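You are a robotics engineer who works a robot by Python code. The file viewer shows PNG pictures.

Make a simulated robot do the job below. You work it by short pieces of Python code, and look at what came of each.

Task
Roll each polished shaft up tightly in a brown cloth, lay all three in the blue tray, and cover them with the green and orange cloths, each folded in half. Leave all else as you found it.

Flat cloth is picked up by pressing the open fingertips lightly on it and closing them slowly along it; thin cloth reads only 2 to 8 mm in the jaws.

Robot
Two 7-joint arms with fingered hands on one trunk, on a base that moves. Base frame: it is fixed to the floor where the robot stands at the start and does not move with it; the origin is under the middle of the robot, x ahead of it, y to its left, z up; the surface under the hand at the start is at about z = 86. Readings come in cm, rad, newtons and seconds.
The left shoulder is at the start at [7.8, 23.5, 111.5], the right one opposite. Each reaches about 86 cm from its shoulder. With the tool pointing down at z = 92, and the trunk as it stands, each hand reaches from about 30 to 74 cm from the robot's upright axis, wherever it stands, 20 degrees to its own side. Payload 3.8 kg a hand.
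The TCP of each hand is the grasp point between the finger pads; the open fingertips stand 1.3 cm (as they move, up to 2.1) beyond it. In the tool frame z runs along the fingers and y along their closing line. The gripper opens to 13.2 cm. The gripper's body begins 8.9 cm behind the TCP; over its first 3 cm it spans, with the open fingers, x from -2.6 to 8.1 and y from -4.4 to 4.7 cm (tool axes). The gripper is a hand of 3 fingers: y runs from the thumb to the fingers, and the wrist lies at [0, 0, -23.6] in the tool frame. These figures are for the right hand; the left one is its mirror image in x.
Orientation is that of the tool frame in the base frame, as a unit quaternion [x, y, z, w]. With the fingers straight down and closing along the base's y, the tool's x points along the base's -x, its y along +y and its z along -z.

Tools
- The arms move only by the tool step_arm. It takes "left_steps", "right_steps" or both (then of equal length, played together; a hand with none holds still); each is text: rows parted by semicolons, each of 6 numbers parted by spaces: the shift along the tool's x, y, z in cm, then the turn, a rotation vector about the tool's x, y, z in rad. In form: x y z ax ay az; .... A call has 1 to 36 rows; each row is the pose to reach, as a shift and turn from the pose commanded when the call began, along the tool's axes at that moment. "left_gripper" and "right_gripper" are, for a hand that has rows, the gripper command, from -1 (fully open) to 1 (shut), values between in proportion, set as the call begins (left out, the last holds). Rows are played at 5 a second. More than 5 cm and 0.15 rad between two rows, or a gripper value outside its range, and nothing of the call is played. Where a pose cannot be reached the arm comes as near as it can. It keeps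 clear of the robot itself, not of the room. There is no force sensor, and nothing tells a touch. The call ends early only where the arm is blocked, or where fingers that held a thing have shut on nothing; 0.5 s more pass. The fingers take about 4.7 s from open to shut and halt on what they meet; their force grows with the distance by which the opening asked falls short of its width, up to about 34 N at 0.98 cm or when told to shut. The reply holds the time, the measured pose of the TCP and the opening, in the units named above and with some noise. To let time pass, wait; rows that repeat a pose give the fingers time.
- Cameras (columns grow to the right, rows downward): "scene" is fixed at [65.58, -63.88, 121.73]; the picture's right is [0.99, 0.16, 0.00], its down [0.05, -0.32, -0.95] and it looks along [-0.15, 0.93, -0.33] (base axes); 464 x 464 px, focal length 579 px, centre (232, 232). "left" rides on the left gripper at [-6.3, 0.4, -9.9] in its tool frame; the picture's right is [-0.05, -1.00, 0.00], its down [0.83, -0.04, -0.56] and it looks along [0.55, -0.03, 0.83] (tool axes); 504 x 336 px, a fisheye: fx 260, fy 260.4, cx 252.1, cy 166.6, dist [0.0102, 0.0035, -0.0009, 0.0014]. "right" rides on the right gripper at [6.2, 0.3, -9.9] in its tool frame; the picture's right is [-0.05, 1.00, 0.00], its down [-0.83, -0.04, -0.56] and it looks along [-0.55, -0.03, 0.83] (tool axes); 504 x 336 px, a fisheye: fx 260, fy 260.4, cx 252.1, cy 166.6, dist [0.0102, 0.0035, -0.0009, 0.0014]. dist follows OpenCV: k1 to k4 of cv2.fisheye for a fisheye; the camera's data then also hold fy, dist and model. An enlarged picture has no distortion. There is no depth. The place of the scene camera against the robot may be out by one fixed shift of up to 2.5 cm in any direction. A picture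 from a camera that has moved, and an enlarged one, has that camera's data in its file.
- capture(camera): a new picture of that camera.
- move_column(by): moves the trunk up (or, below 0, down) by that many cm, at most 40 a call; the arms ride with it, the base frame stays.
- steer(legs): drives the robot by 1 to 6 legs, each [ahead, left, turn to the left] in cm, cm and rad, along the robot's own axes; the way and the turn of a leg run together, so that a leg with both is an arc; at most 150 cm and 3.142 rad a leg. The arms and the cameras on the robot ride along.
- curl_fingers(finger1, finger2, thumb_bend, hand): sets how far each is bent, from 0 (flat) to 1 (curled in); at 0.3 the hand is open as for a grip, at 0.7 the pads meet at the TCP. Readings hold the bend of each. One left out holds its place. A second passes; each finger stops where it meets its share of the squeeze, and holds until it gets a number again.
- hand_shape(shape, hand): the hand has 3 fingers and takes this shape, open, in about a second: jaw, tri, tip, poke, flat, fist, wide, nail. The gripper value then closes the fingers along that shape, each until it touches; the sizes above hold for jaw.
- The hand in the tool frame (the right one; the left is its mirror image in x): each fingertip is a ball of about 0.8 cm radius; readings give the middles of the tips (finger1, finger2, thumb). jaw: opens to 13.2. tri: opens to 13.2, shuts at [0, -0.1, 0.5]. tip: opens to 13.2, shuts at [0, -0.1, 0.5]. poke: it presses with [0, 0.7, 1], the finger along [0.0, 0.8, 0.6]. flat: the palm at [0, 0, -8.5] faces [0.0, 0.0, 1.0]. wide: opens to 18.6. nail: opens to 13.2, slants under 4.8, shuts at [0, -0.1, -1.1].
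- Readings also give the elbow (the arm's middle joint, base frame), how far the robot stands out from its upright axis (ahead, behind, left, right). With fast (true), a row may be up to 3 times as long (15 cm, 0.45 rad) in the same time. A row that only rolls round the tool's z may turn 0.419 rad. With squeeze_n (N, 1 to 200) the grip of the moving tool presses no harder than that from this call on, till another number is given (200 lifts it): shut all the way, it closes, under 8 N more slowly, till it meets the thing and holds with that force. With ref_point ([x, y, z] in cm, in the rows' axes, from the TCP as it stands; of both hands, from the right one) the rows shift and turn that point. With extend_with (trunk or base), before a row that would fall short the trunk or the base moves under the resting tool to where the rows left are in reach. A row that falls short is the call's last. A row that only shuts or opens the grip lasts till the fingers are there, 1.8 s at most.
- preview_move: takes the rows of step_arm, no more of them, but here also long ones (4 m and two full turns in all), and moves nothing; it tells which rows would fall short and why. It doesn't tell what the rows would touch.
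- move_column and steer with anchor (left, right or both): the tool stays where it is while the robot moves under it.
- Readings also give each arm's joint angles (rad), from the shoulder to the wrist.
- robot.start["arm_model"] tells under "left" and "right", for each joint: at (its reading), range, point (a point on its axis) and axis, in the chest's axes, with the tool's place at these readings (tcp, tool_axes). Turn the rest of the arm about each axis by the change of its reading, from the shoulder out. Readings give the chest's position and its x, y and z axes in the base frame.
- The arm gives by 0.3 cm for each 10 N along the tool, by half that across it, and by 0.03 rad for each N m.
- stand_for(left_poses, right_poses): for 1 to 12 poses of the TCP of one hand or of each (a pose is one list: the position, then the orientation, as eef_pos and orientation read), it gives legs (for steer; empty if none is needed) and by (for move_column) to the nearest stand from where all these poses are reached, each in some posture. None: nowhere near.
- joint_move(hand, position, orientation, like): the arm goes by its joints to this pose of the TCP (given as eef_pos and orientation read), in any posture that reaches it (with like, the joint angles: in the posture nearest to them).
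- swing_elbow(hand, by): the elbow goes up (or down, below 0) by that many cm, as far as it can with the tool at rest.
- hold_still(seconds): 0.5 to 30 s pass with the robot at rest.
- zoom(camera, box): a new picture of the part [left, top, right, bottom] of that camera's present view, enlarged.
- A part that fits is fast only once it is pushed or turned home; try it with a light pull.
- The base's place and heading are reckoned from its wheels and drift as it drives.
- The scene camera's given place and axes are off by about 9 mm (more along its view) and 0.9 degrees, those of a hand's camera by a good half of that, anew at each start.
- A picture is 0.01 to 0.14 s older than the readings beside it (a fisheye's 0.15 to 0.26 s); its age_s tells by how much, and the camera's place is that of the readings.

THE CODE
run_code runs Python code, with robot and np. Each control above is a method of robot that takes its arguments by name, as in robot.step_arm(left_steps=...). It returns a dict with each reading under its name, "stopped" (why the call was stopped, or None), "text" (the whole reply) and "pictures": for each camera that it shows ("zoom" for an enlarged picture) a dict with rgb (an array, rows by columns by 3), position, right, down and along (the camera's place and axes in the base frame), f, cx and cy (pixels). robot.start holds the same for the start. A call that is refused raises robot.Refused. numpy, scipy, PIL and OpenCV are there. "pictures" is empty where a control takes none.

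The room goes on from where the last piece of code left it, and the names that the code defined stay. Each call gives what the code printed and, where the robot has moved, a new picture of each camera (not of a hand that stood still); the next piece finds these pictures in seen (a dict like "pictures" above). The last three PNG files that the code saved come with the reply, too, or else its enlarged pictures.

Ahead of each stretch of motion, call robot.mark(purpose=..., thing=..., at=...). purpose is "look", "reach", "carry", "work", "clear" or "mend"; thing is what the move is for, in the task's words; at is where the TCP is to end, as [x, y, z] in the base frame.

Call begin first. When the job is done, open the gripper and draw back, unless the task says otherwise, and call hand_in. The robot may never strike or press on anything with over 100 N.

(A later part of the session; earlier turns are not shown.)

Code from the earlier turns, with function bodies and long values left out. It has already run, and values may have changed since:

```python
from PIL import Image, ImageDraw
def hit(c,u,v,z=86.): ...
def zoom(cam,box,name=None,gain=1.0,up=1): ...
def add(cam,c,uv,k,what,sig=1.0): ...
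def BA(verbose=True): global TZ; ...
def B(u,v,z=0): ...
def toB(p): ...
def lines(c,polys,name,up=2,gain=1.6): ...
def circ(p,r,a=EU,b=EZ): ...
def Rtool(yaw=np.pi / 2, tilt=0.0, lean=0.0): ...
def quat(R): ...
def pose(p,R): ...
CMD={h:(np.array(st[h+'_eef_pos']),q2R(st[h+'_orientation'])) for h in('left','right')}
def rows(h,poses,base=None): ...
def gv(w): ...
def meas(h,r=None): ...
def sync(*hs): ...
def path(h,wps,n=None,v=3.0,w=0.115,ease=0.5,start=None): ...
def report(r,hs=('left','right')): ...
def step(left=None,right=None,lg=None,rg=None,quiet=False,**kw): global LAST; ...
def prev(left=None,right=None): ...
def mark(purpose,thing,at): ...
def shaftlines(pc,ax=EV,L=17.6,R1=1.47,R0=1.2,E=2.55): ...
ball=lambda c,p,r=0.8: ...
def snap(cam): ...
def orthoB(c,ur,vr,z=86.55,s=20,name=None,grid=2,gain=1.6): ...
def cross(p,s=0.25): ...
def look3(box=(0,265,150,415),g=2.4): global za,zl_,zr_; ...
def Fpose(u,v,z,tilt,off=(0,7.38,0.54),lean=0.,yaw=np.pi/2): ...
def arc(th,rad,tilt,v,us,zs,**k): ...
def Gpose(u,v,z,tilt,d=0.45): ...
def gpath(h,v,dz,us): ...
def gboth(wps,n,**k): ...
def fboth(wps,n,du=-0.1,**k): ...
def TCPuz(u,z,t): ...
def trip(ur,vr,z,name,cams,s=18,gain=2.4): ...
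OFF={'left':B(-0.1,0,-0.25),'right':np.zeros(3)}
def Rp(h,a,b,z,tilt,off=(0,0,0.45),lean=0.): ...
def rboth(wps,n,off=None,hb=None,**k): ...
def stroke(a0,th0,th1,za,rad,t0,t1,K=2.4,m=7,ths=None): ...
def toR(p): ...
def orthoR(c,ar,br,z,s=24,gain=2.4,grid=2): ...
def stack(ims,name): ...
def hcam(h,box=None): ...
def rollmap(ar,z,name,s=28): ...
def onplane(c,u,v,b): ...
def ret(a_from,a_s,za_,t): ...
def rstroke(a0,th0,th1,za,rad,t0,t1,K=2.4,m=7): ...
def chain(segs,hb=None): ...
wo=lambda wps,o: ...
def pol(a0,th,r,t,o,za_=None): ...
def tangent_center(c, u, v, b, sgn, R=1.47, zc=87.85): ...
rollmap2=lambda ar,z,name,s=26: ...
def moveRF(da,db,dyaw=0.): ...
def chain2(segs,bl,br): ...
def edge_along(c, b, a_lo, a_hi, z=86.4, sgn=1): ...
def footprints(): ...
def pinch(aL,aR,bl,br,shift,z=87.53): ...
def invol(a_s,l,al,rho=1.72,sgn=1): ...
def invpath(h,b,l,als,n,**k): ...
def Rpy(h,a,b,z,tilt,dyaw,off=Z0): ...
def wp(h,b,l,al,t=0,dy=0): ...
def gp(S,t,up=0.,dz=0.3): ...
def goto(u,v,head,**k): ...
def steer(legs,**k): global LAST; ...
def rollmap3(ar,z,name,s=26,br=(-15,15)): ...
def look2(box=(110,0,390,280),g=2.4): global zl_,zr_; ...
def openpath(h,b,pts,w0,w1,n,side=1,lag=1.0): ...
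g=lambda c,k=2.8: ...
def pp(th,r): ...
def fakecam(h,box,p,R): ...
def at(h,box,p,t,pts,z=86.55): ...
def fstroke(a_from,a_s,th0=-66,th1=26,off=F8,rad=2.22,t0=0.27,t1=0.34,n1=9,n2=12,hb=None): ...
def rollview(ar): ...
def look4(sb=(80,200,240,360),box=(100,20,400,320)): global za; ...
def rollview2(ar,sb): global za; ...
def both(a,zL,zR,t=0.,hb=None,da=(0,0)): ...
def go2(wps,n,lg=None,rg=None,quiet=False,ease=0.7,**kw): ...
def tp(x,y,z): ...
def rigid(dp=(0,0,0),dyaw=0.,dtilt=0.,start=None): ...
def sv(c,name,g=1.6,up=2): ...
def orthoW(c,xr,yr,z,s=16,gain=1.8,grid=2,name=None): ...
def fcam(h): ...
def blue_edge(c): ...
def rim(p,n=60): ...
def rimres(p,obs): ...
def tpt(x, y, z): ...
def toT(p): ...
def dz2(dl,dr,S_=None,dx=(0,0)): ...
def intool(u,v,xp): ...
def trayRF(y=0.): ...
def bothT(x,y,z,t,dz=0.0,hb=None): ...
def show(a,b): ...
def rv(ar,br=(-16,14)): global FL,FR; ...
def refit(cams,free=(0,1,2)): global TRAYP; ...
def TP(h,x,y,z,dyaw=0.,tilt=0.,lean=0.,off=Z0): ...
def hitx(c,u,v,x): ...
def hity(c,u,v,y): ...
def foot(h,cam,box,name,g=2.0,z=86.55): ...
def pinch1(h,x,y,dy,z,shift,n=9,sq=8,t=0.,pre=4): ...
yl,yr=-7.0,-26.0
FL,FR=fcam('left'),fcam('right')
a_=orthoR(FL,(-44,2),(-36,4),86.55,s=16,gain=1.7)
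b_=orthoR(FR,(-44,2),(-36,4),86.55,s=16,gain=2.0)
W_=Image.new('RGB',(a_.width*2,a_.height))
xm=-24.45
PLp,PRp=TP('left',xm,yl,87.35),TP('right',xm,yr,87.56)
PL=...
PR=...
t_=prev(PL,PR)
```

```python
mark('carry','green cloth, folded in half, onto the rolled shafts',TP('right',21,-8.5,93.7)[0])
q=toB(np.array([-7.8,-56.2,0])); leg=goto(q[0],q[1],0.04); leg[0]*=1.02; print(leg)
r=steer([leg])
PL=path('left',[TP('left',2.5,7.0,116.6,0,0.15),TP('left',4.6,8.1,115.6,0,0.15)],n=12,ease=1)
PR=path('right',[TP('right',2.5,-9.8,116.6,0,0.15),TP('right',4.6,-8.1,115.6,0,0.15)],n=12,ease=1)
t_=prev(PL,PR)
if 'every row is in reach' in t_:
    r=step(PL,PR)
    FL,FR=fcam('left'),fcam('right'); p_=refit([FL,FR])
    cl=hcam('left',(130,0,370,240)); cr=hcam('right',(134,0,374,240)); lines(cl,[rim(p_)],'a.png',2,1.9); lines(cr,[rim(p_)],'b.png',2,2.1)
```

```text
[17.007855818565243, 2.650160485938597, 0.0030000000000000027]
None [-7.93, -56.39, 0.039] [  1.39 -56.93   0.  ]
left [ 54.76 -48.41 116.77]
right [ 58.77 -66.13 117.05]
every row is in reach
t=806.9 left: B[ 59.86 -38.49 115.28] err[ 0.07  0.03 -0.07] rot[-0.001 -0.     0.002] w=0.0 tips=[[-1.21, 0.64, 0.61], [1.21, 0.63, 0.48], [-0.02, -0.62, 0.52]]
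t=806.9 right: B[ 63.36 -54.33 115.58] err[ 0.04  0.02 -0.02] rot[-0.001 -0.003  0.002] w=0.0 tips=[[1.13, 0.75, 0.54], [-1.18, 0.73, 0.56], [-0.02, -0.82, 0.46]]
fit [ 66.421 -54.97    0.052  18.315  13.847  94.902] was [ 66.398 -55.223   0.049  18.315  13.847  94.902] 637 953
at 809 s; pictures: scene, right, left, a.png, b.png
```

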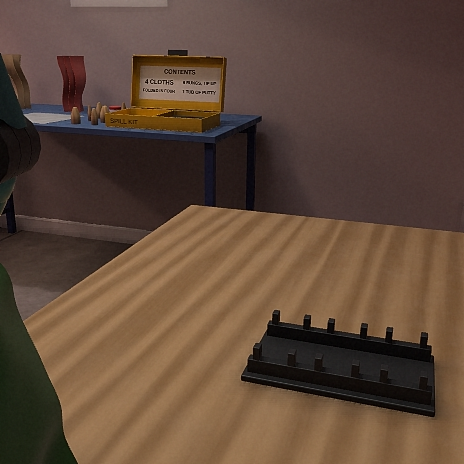

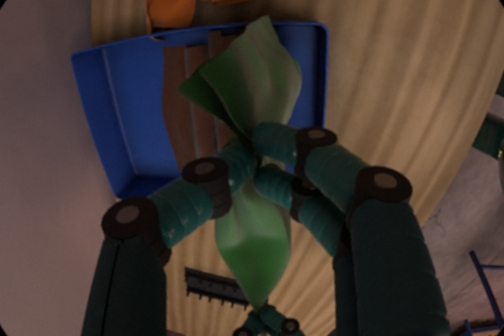

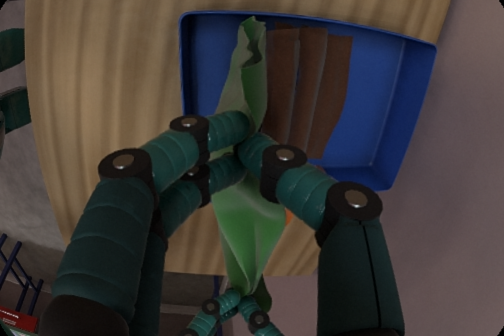

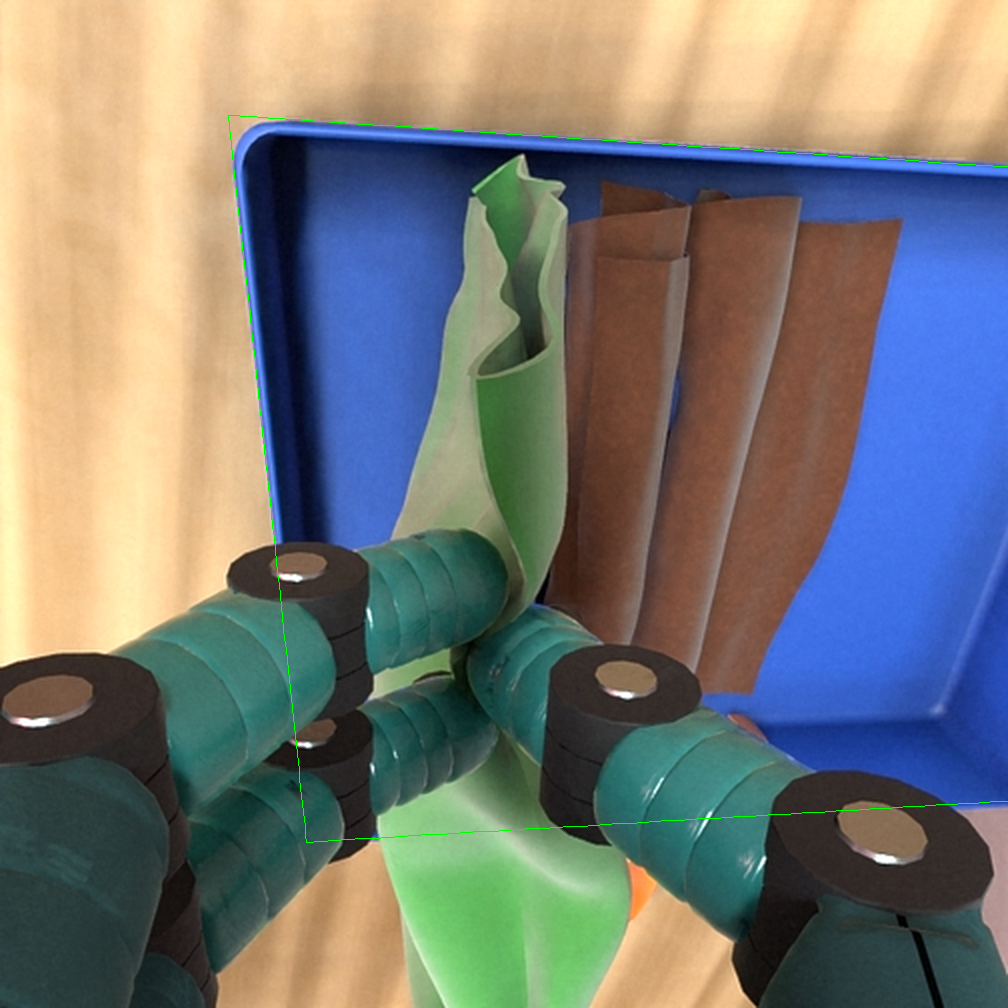

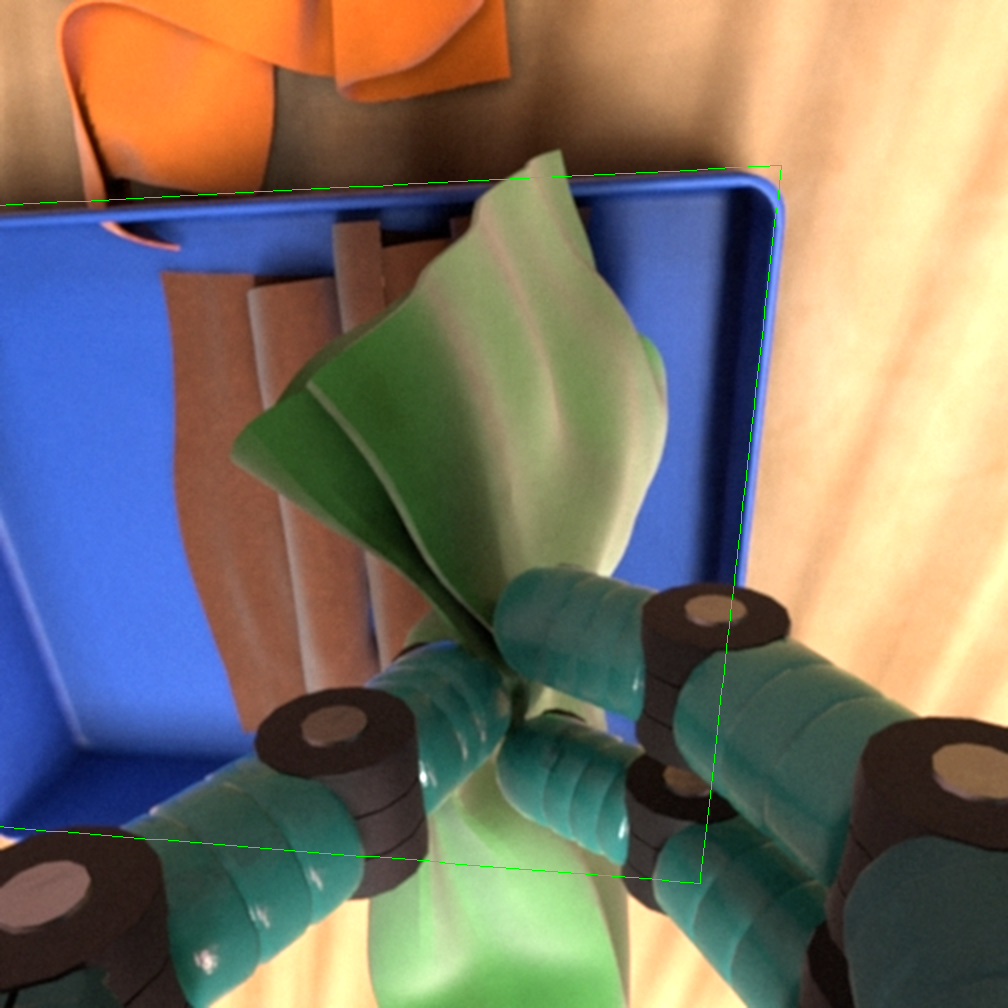

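```python
import inspect
S=robot.capture(camera='scene')['pictures']['scene']
FL=fcam('left'); FR=fcam('right')
sv(S,'a.png',1.3,2); sv(FL,'b.png',2.0,2); sv(FR,'c.png',2.0,2)
print(OFF)
```

```text
{'left': array([-0.09865722,  0.0163326 , -0.25      ]), 'right': array([0., 0., 0.])}
at 809 s; pictures: a.png, b.png, c.png
```

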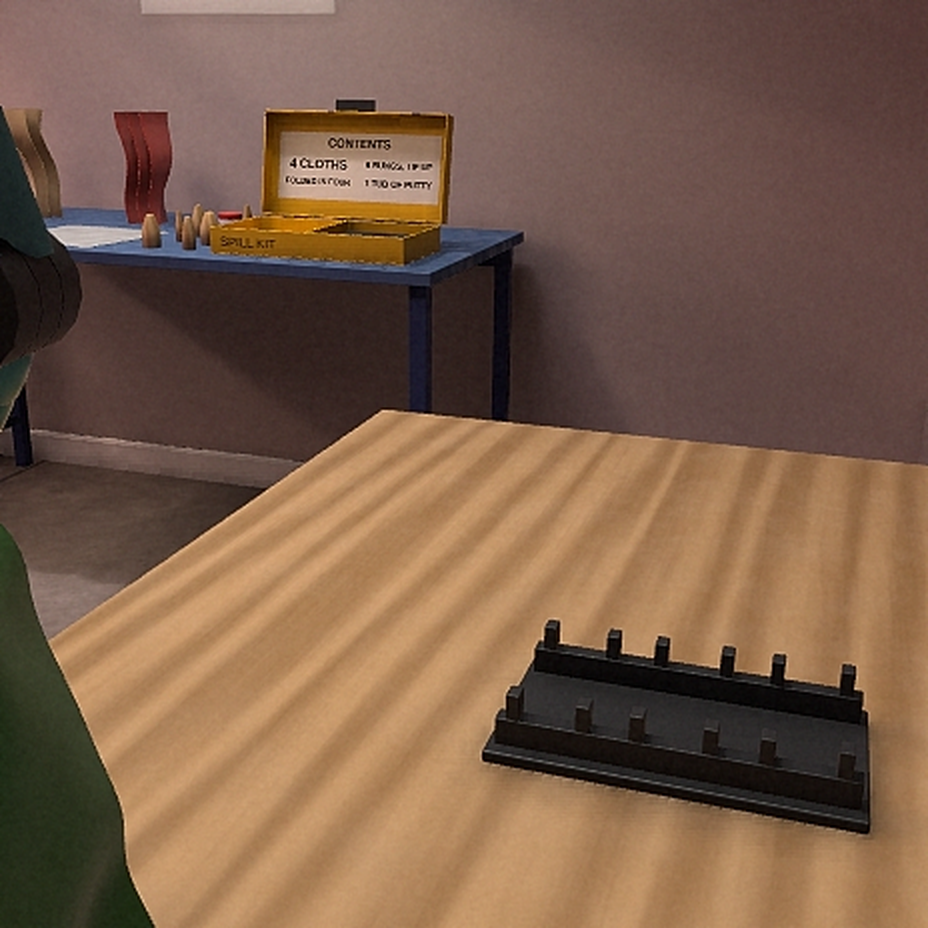

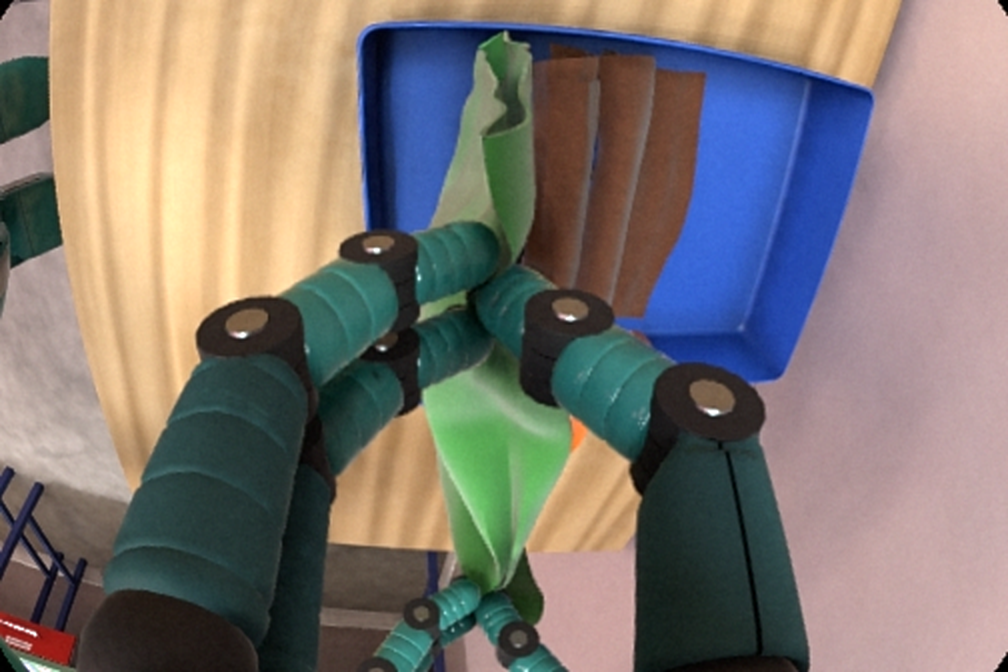

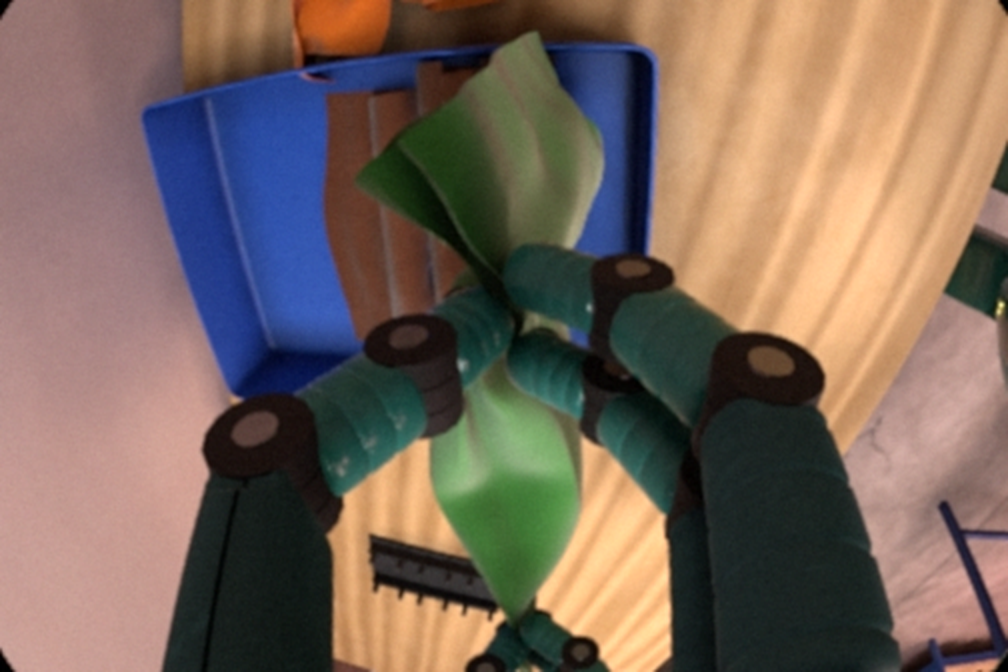

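```python
TRAYP=p_.copy(); trayRF(0)
print(toT(CMD['left'][0]-OFF['left']),toT(CMD['right'][0]))
mark('carry','green cloth, folded in half',tpt(4.6,0,115))
go2([(TP('left',4.6,7.2,115.2,0,0.15),TP('right',4.6,-5.7,115.2,0,0.15))],n=5)
robot.hold_still(seconds=0.6)
FL=fcam('left'); FR=fcam('right')
sv(FL,'b.png',2.0,2); sv(FR,'c.png',2.0,2)
```

```text
[  4.58587575   7.88373389 115.6       ] [  4.54265923  -8.31620847 115.6       ]
t=810.8 left: B[ 60.03 -39.13 114.87] err[ 0.07  0.05 -0.08] rot[-0.001 -0.    -0.001] w=0.0 tips=[[-1.21, 0.64, 0.61], [1.21, 0.63, 0.48], [-0.02, -0.62, 0.52]]
t=810.8 right: B[ 62.82 -51.78 115.17] err[-0.    0.01 -0.03] rot[-0.002 -0.002 -0.004] w=0.0 tips=[[1.13, 0.75, 0.54], [-1.18, 0.73, 0.56], [-0.02, -0.82, 0.46]]
at 812 s; pictures: scene, right, left, b.png, c.png
```

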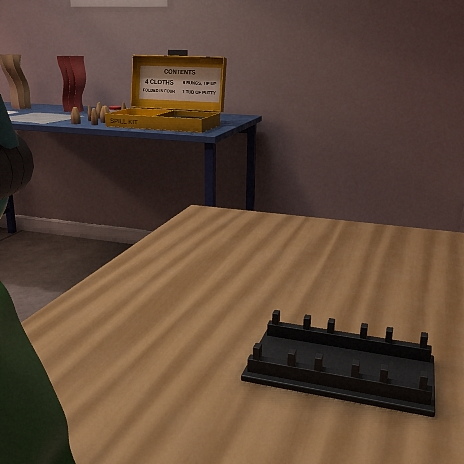

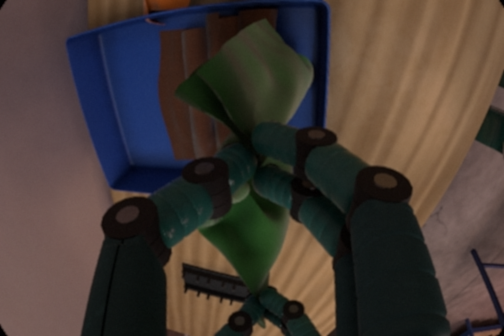

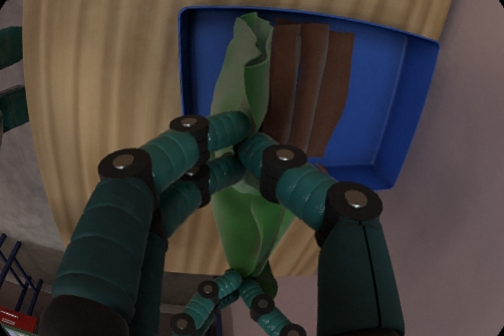

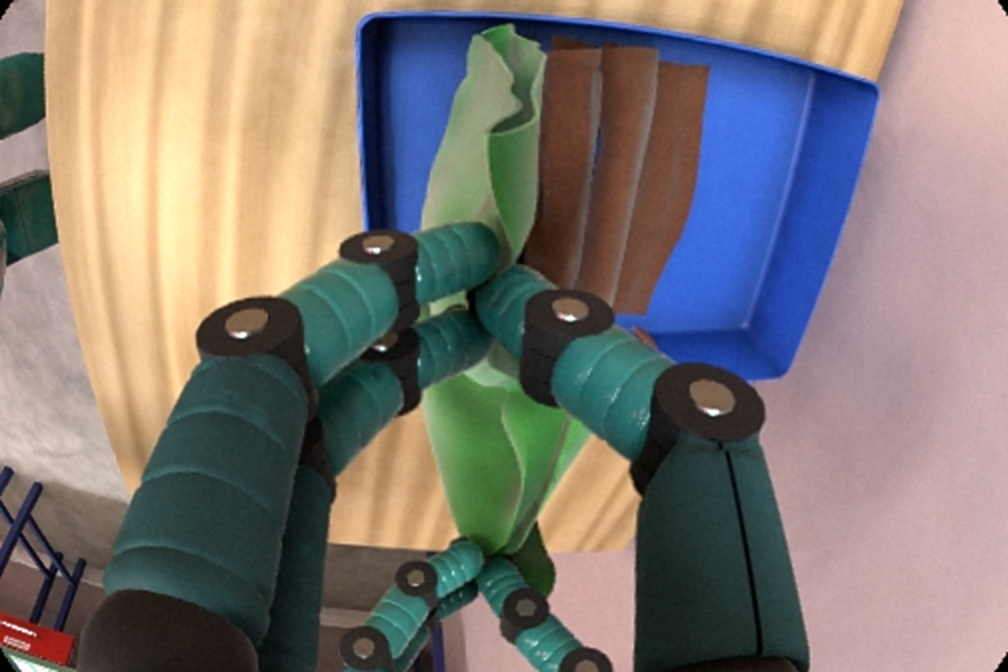

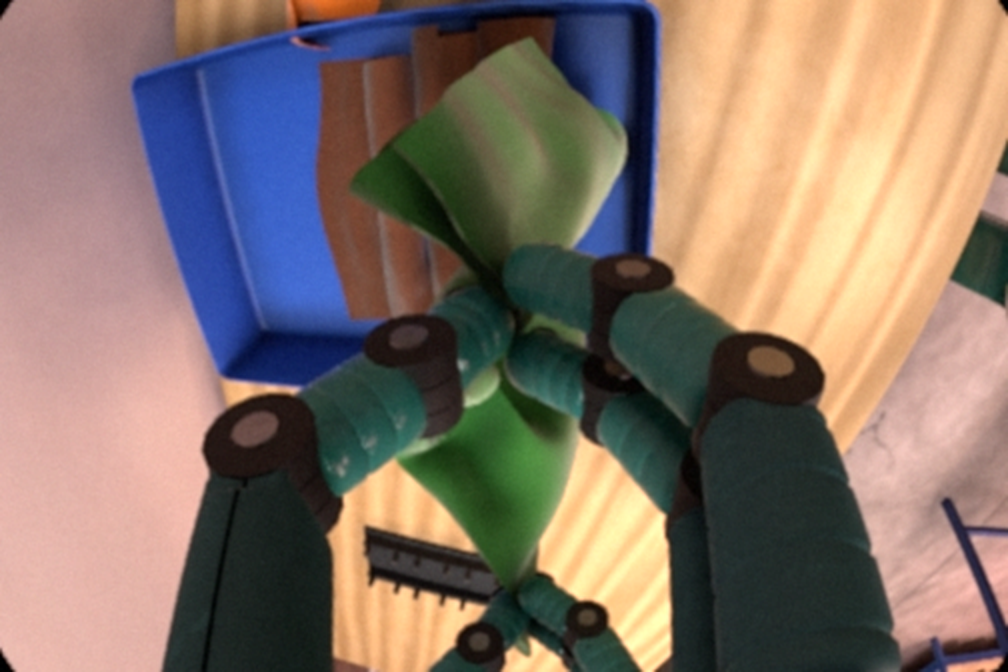

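```python
for z in (96,97):
    print('L',toT(hit(FL,505/2,24/2,z)).round(2),toT(hit(FL,470/2,36/2,z)).round(2),toT(hit(FL,543/2,50/2,z)).round(2),' R',toT(hit(FR,531/2,38/2,z)).round(2),toT(hit(FR,623/2,120/2,z)).round(2))
print(toT(FL['position']),toT(FR['position']))
print('rimL',toT(hit(FL,505/2,15/2,94.9)).round(2),'rimR',toT(hit(FR,531/2,5/2,94.9)).round(2))
zl_=zoom('left',(170,0,330,110),'b.png',2.2,1.5); zr_=zoom('right',(170,0,340,120),'c.png',2.2,1.5)
```

```text
L [ 7.5  13.14 96.  ] [ 5.66 12.4  96.  ] [ 9.67 11.82 96.  ]  R [  6.06 -11.44  96.  ] [ 1.25 -7.02 96.  ]
L [ 7.34 13.16 97.  ] [ 5.57 12.44 97.  ] [ 9.44 11.88 97.  ]  R [  5.94 -11.46  97.  ] [ 1.3  -7.19 97.  ]
[  3.07350263  13.5590897  125.09334746] [  2.72663989 -11.9348206  124.39484548]
rimL [ 7.63 13.65 94.9 ] rimR [  6.12 -13.28  94.9 ]
at 812 s; pictures: b.png, c.png
```

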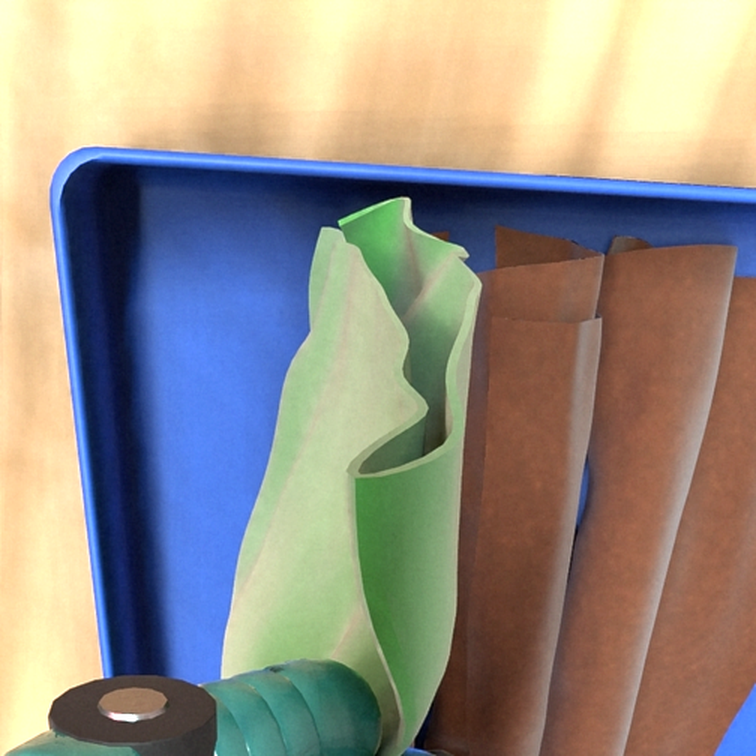

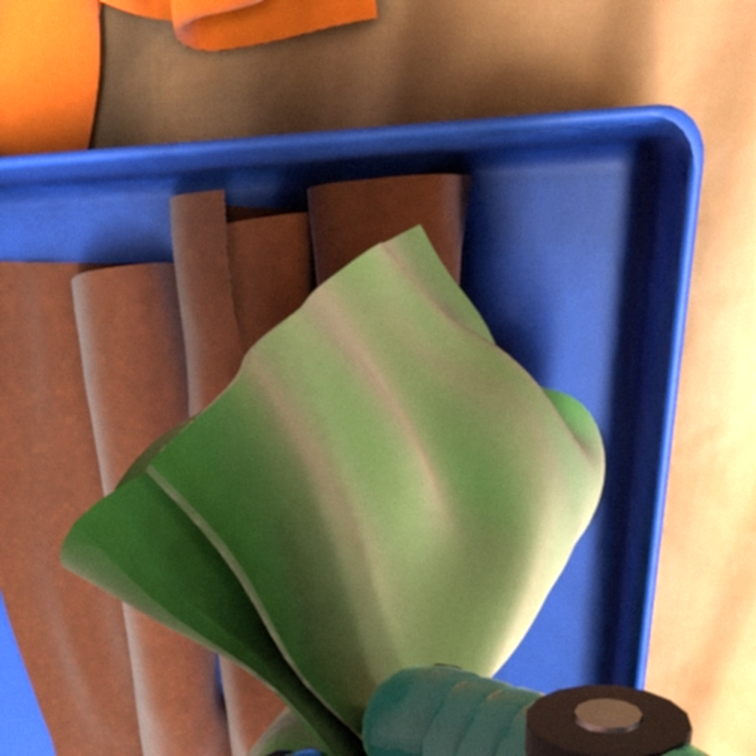

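```python
mark('carry','green cloth, folded in half',tpt(4.0,0,110.5))
W=lambda x,yl,yr,z,t,dz=0.:(TP('left',x,yl,z+dz,0,t),TP('right',x,yr,z,0,t))
go2([W(4.6,6.4,-6.5,114.6,0.15),W(4.4,6.4,-6.5,112.4,0.15),W(4.0,8.2,-7.4,110.6,0.15)],n=10)
robot.hold_still(seconds=0.5)
FL=fcam('left'); FR=fcam('right')
sv(FL,'b.png',2.0,2); sv(FR,'c.png',2.0,2)
```

```text
t=814.1 left: B[ 59.26 -38.29 110.31] err[ 0.1   0.05 -0.04] rot[-0.002 -0.002 -0.001] w=0.0 tips=[[-1.21, 0.64, 0.61], [1.21, 0.63, 0.48], [-0.02, -0.62, 0.52]]
t=814.1 right: B[ 62.73 -53.55 110.56] err[ 0.13  0.02 -0.04] rot[-0.002 -0.004 -0.004] w=0.0 tips=[[1.13, 0.75, 0.54], [-1.18, 0.73, 0.56], [0.01, -0.78, 0.34]]
at 815 s; pictures: scene, right, left, b.png, c.png
```

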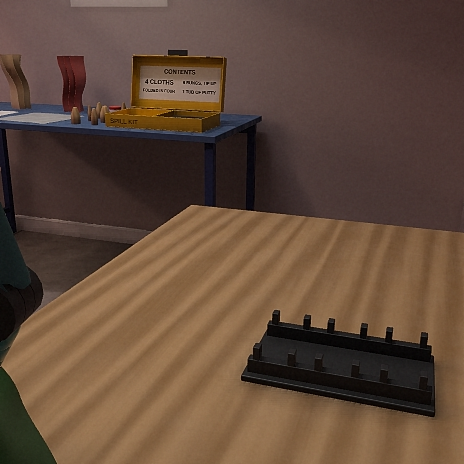

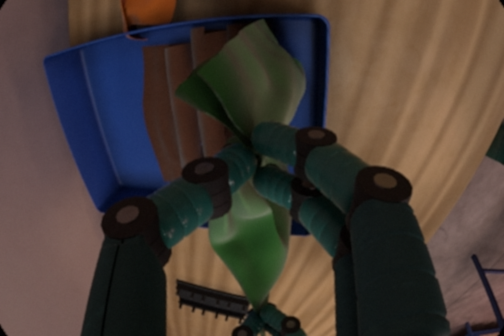

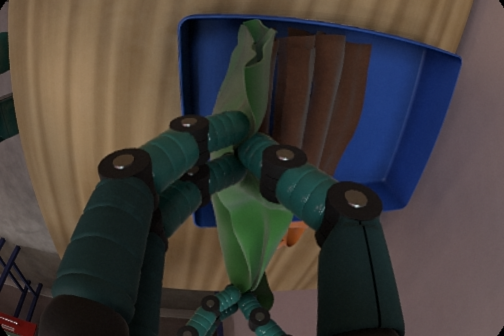

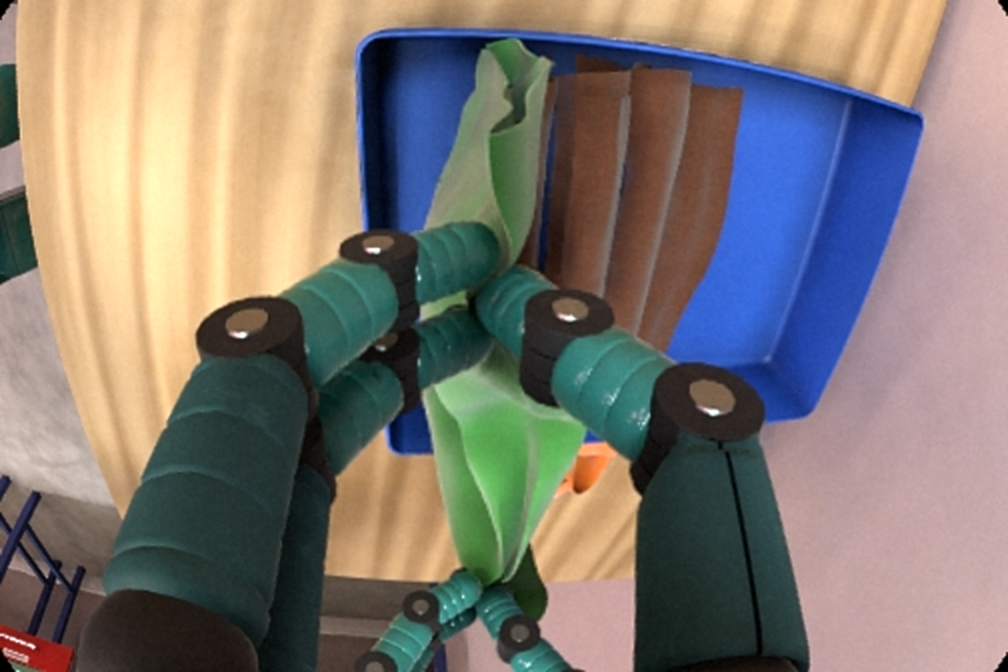

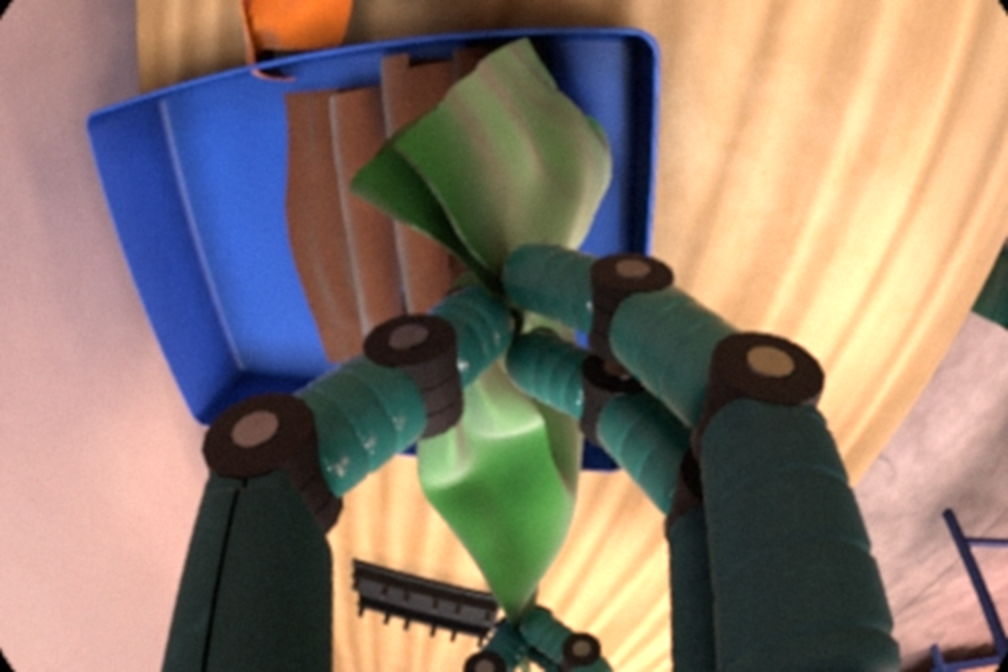

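```python
mark('carry','green cloth, folded in half',tpt(8.0,0,104.4))
wp=[W(3.2,8.0,-7.5,108.6,0.15),W(3.6,8.0,-7.5,106.2,0.15),W(6.0,8.1,-7.6,105.1,0.18),W(8.2,8.2,-7.8,104.3,0.22)]
go2(wp,n=12)
FL=fcam('left'); FR=fcam('right')
sv(FL,'b.png',2.0,2); sv(FR,'c.png',2.0,2)
```

```text
t=817.6 left: B[ 63.32 -37.44 103.93] err[ 0.06 -0.01 -0.12] rot[-0.003  0.002  0.   ] w=0.0 tips=[[-1.21, 0.64, 0.61], [1.21, 0.63, 0.48], [-0.02, -0.62, 0.52]]
t=817.6 right: B[ 66.8  -53.03 104.26] err[ 0.01  0.03 -0.04] rot[-0.    -0.001  0.002] w=0.0 tips=[[1.13, 0.75, 0.54], [-1.18, 0.73, 0.56], [-0.05, -0.76, 0.35]]
at 819 s; pictures: scene, right, left, b.png, c.png
```

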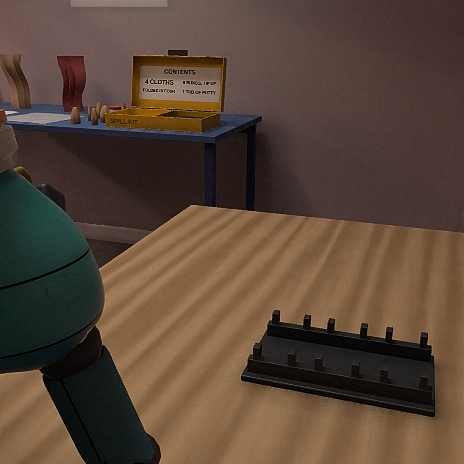

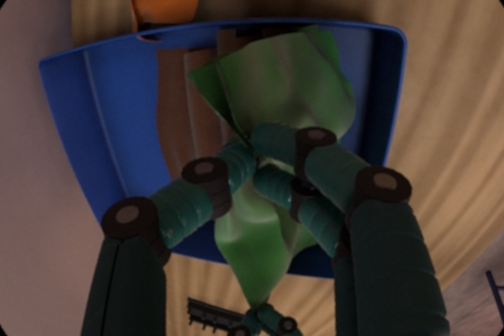

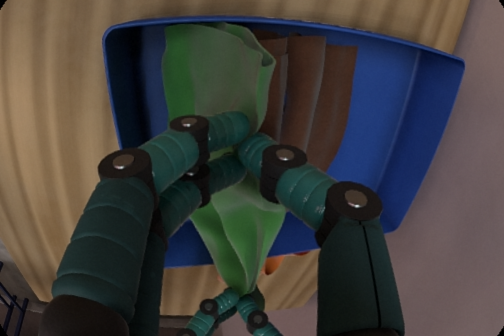

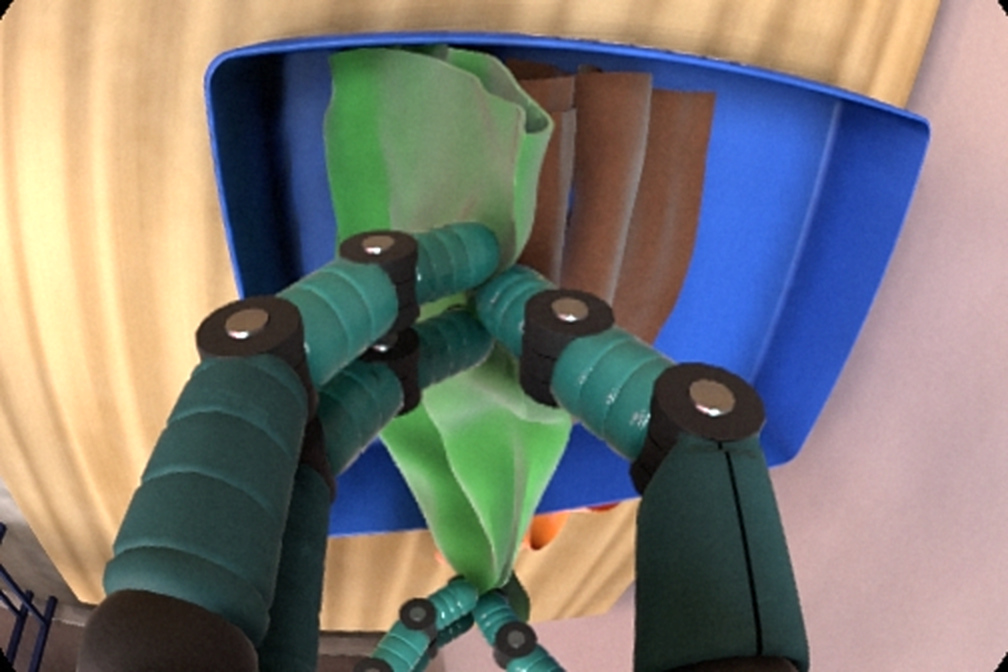

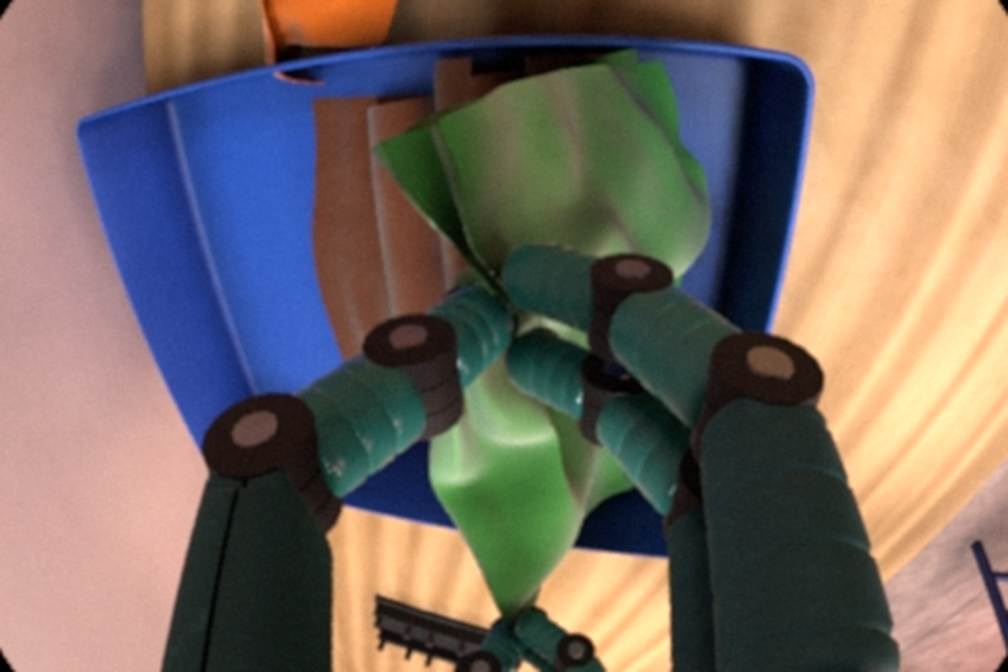

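```python
print('L corner',toT(hit(FL,330/2,53/2,87.1)).round(2),toT(hit(FL,325/2,130/2,87.1)).round(2),toT(hit(FL,335/2,225/2,87.1)).round(2))
print('R corner',toT(hit(FR,662/2,62/2,87.1)).round(2),toT(hit(FR,636/2,50/2,87.1)).round(2),toT(hit(FR,680/2,130/2,87.1)).round(2))
wp=[W(11,8.5,-8.2,102.0,0.28),W(14,8.8,-8.6,99.0,0.33),W(18,9.0,-9.0,95.3,0.42),W(20.3,9.0,-9.0,93.3,0.46)]
L_=path('left',[w[0] for w in wp],n=16,ease=0.7); R_=path('right',[w[1] for w in wp],n=16,ease=0.7)
_=prev(L_,R_)
```

```text
L corner [ 3.33 12.77 87.1 ] [ 2.91  8.82 87.1 ] [ 3.04  3.48 87.1 ]
R corner [  4.34 -12.51  87.1 ] [  5.6  -13.02  87.1 ] [ 3.3  -9.18 87.1 ]
every row is in reach
at 819 s; pictures: scene
```

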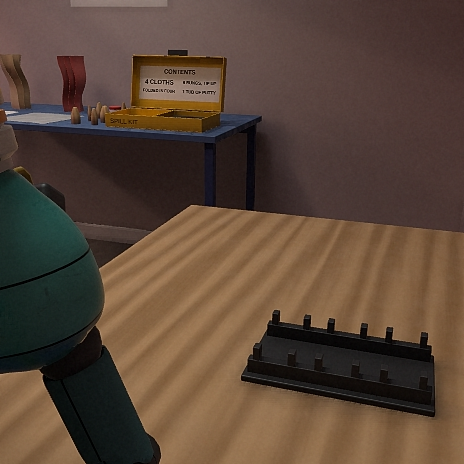

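```python
wp=[W(11,8.5,-8.2,102.0,0.28),W(14.2,8.8,-8.6,99.0,0.34),W(18.2,9.0,-9.0,95.6,0.43),W(21.5,9.0,-9.0,93.4,0.48)]
L_=path('left',[w[0] for w in wp],n=16,ease=0.7); R_=path('right',[w[1] for w in wp],n=16,ease=0.7)
t=prev(L_,R_)
assert 'every row is in reach' in t
mark('carry','green cloth, folded in half',tpt(21.5,0,93.4))
step(L_,R_)
FL=fcam('left'); FR=fcam('right')
sv(FL,'b.png',2.0,2); sv(FR,'c.png',2.0,2)
```

```text
every row is in reach
t=822.5 left: B[ 76.09 -33.87  93.06] err[ 0.02 -0.06 -0.09] rot[-0.001  0.006  0.   ] w=0.0 tips=[[-1.21, 0.64, 0.61], [1.21, 0.63, 0.48], [-0.02, -0.62, 0.52]]
t=822.5 right: B[ 80.01 -51.34  93.35] err[-0.03  0.04 -0.05] rot[ 0.004  0.005 -0.002] w=0.0 tips=[[1.12, 0.68, 0.5], [-1.18, 0.73, 0.56], [-0.05, -0.76, 0.35]]
at 823 s; pictures: scene, right, left, b.png, c.png
```

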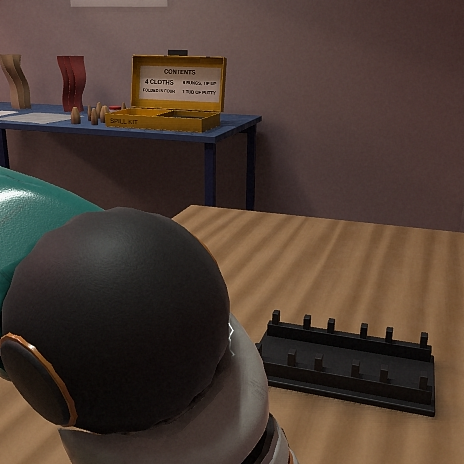

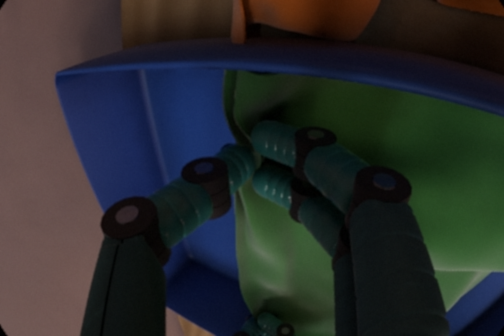

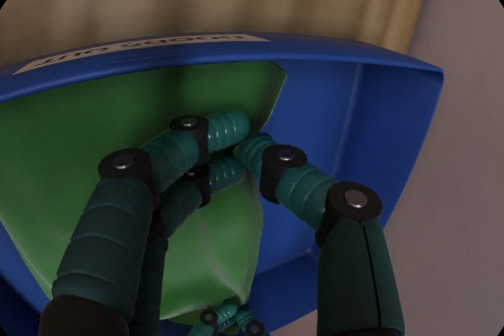

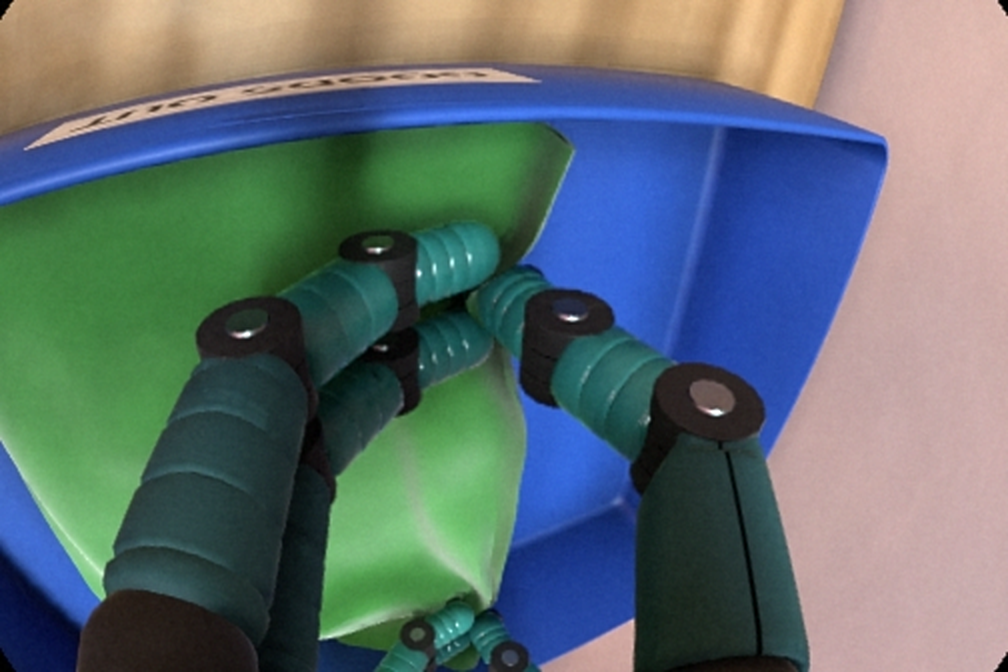

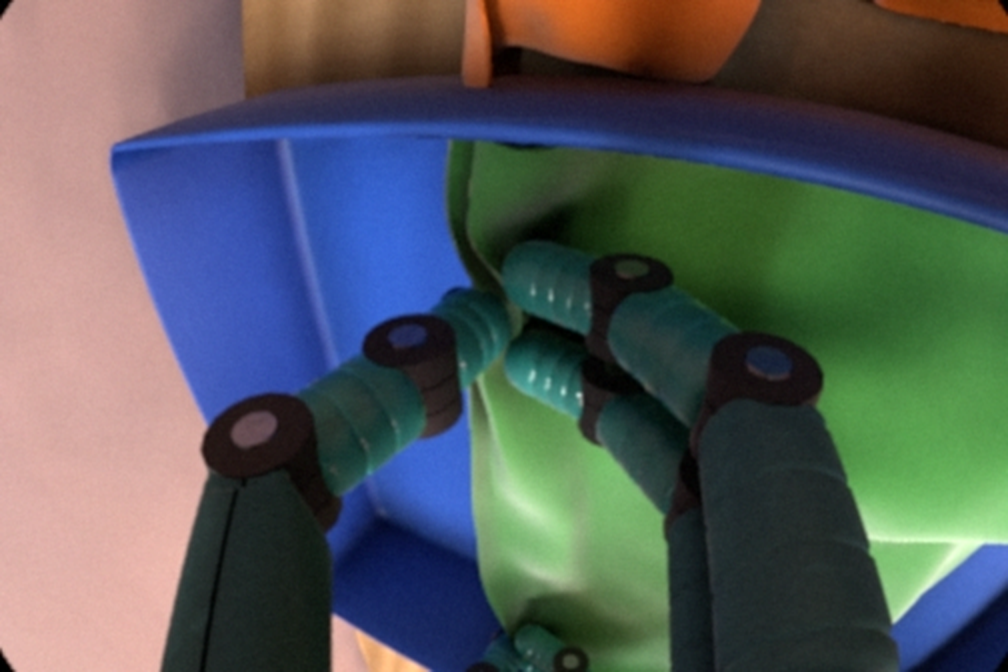

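```python
mark('clear','green cloth',tpt(14,0,114))
go2([W(21.9,9.0,-9.0,94.3,0.48)],n=6,lg=gv(3.6),rg=gv(3.6),ease=0.3)
go2([W(21.7,9.0,-9.0,98,0.46),W(19,8.6,-8.6,106,0.40),W(13,8.0,-9.0,115,0.32)],n=11,ease=0.7)
FL=fcam('left'); FR=fcam('right')
sv(FL,'b.png',2.0,2); sv(FR,'c.png',2.0,2)
```

```text
t=824.1 left: B[ 76.55 -33.71  93.98] err[ 0.09  0.01 -0.07] rot[0.001 0.006 0.001] w=3.54 tips=[[-1.22, 2.64, 0.46], [1.14, 2.59, 0.59], [0.01, -2.69, 0.41]]
t=824.1 right: B[ 80.44 -51.31  94.23] err[ 0.01 -0.01 -0.07] rot[ 0.004  0.005 -0.002] w=3.66 tips=[[1.2, 2.54, 0.49], [-1.16, 2.66, 0.51], [-0.02, -2.72, 0.42]]
t=826.8 left: B[ 68.05 -36.61 114.65] err[ 0.06 -0.   -0.1 ] rot[-0.005  0.004 -0.004] w=3.55 tips=[[-1.22, 2.64, 0.46], [1.14, 2.59, 0.59], [0.01, -2.69, 0.41]]
t=826.8 right: B[ 71.81 -53.23 114.97] err[ 0.07 -0.02 -0.03] rot[-0.003  0.002  0.002] w=3.66 tips=[[1.2, 2.54, 0.49], [-1.16, 2.66, 0.51], [-0.02, -2.72, 0.42]]
at 827 s; pictures: scene, right, left, b.png, c.png
```

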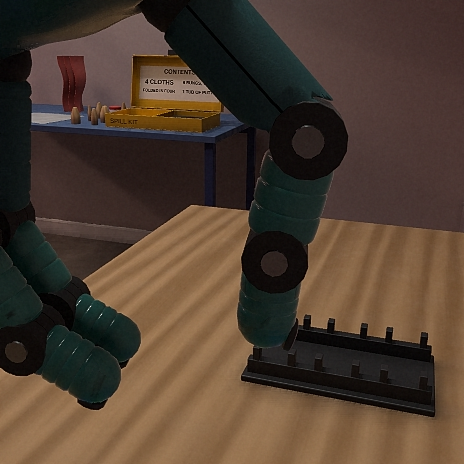

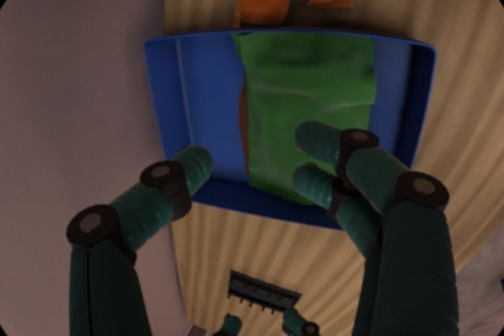

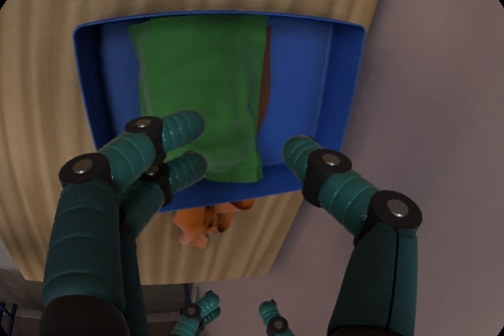

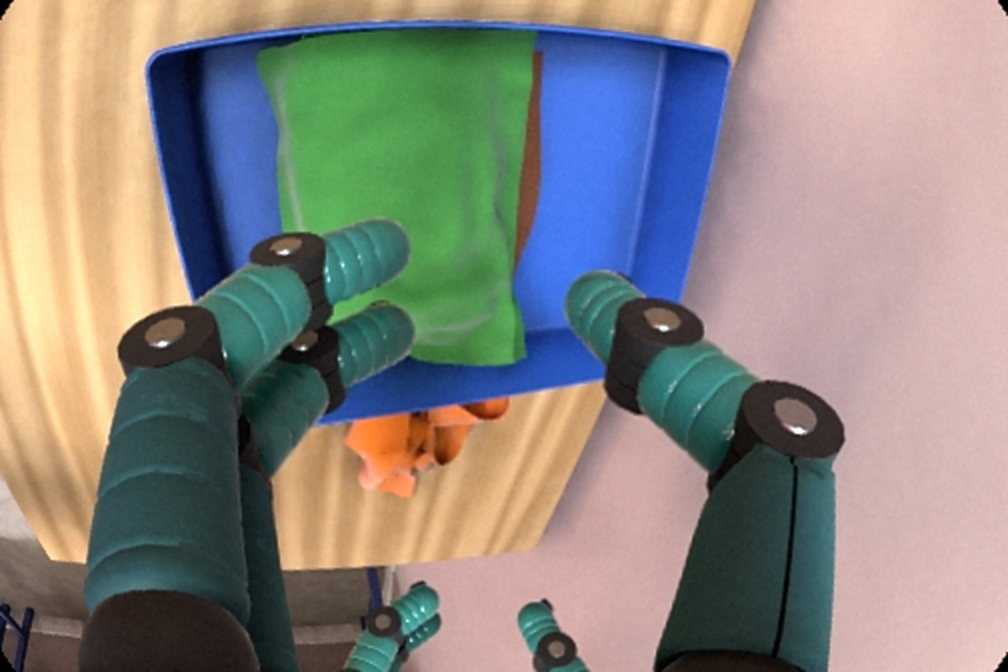

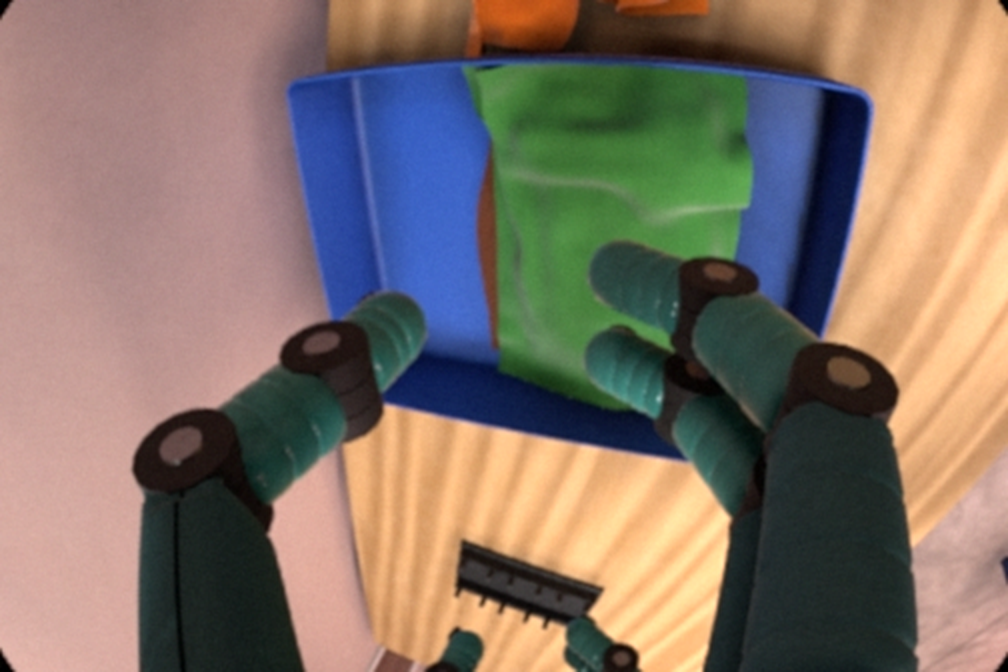

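```python
zl_=hcam('left',(110,0,310,200)); zr_=hcam('right',(200,10,400,210))
sv(zl_,'b.png',2.2,1.6); sv(zr_,'c.png',2.4,1.6)
I1=orthoR(FL,(-2,30),(-16,16),90.5,s=16); I2=orthoR(FR,(-2,30),(-16,16),90.5,s=16)
I=Image.new('RGB',(I1.width*2+10,I1.height)); I.paste(I1,(0,0)); I.paste(I2,(I1.width+10,0)); I.save('a.png')
```

```text
at 827 s; pictures: b.png, c.png, a.png
```

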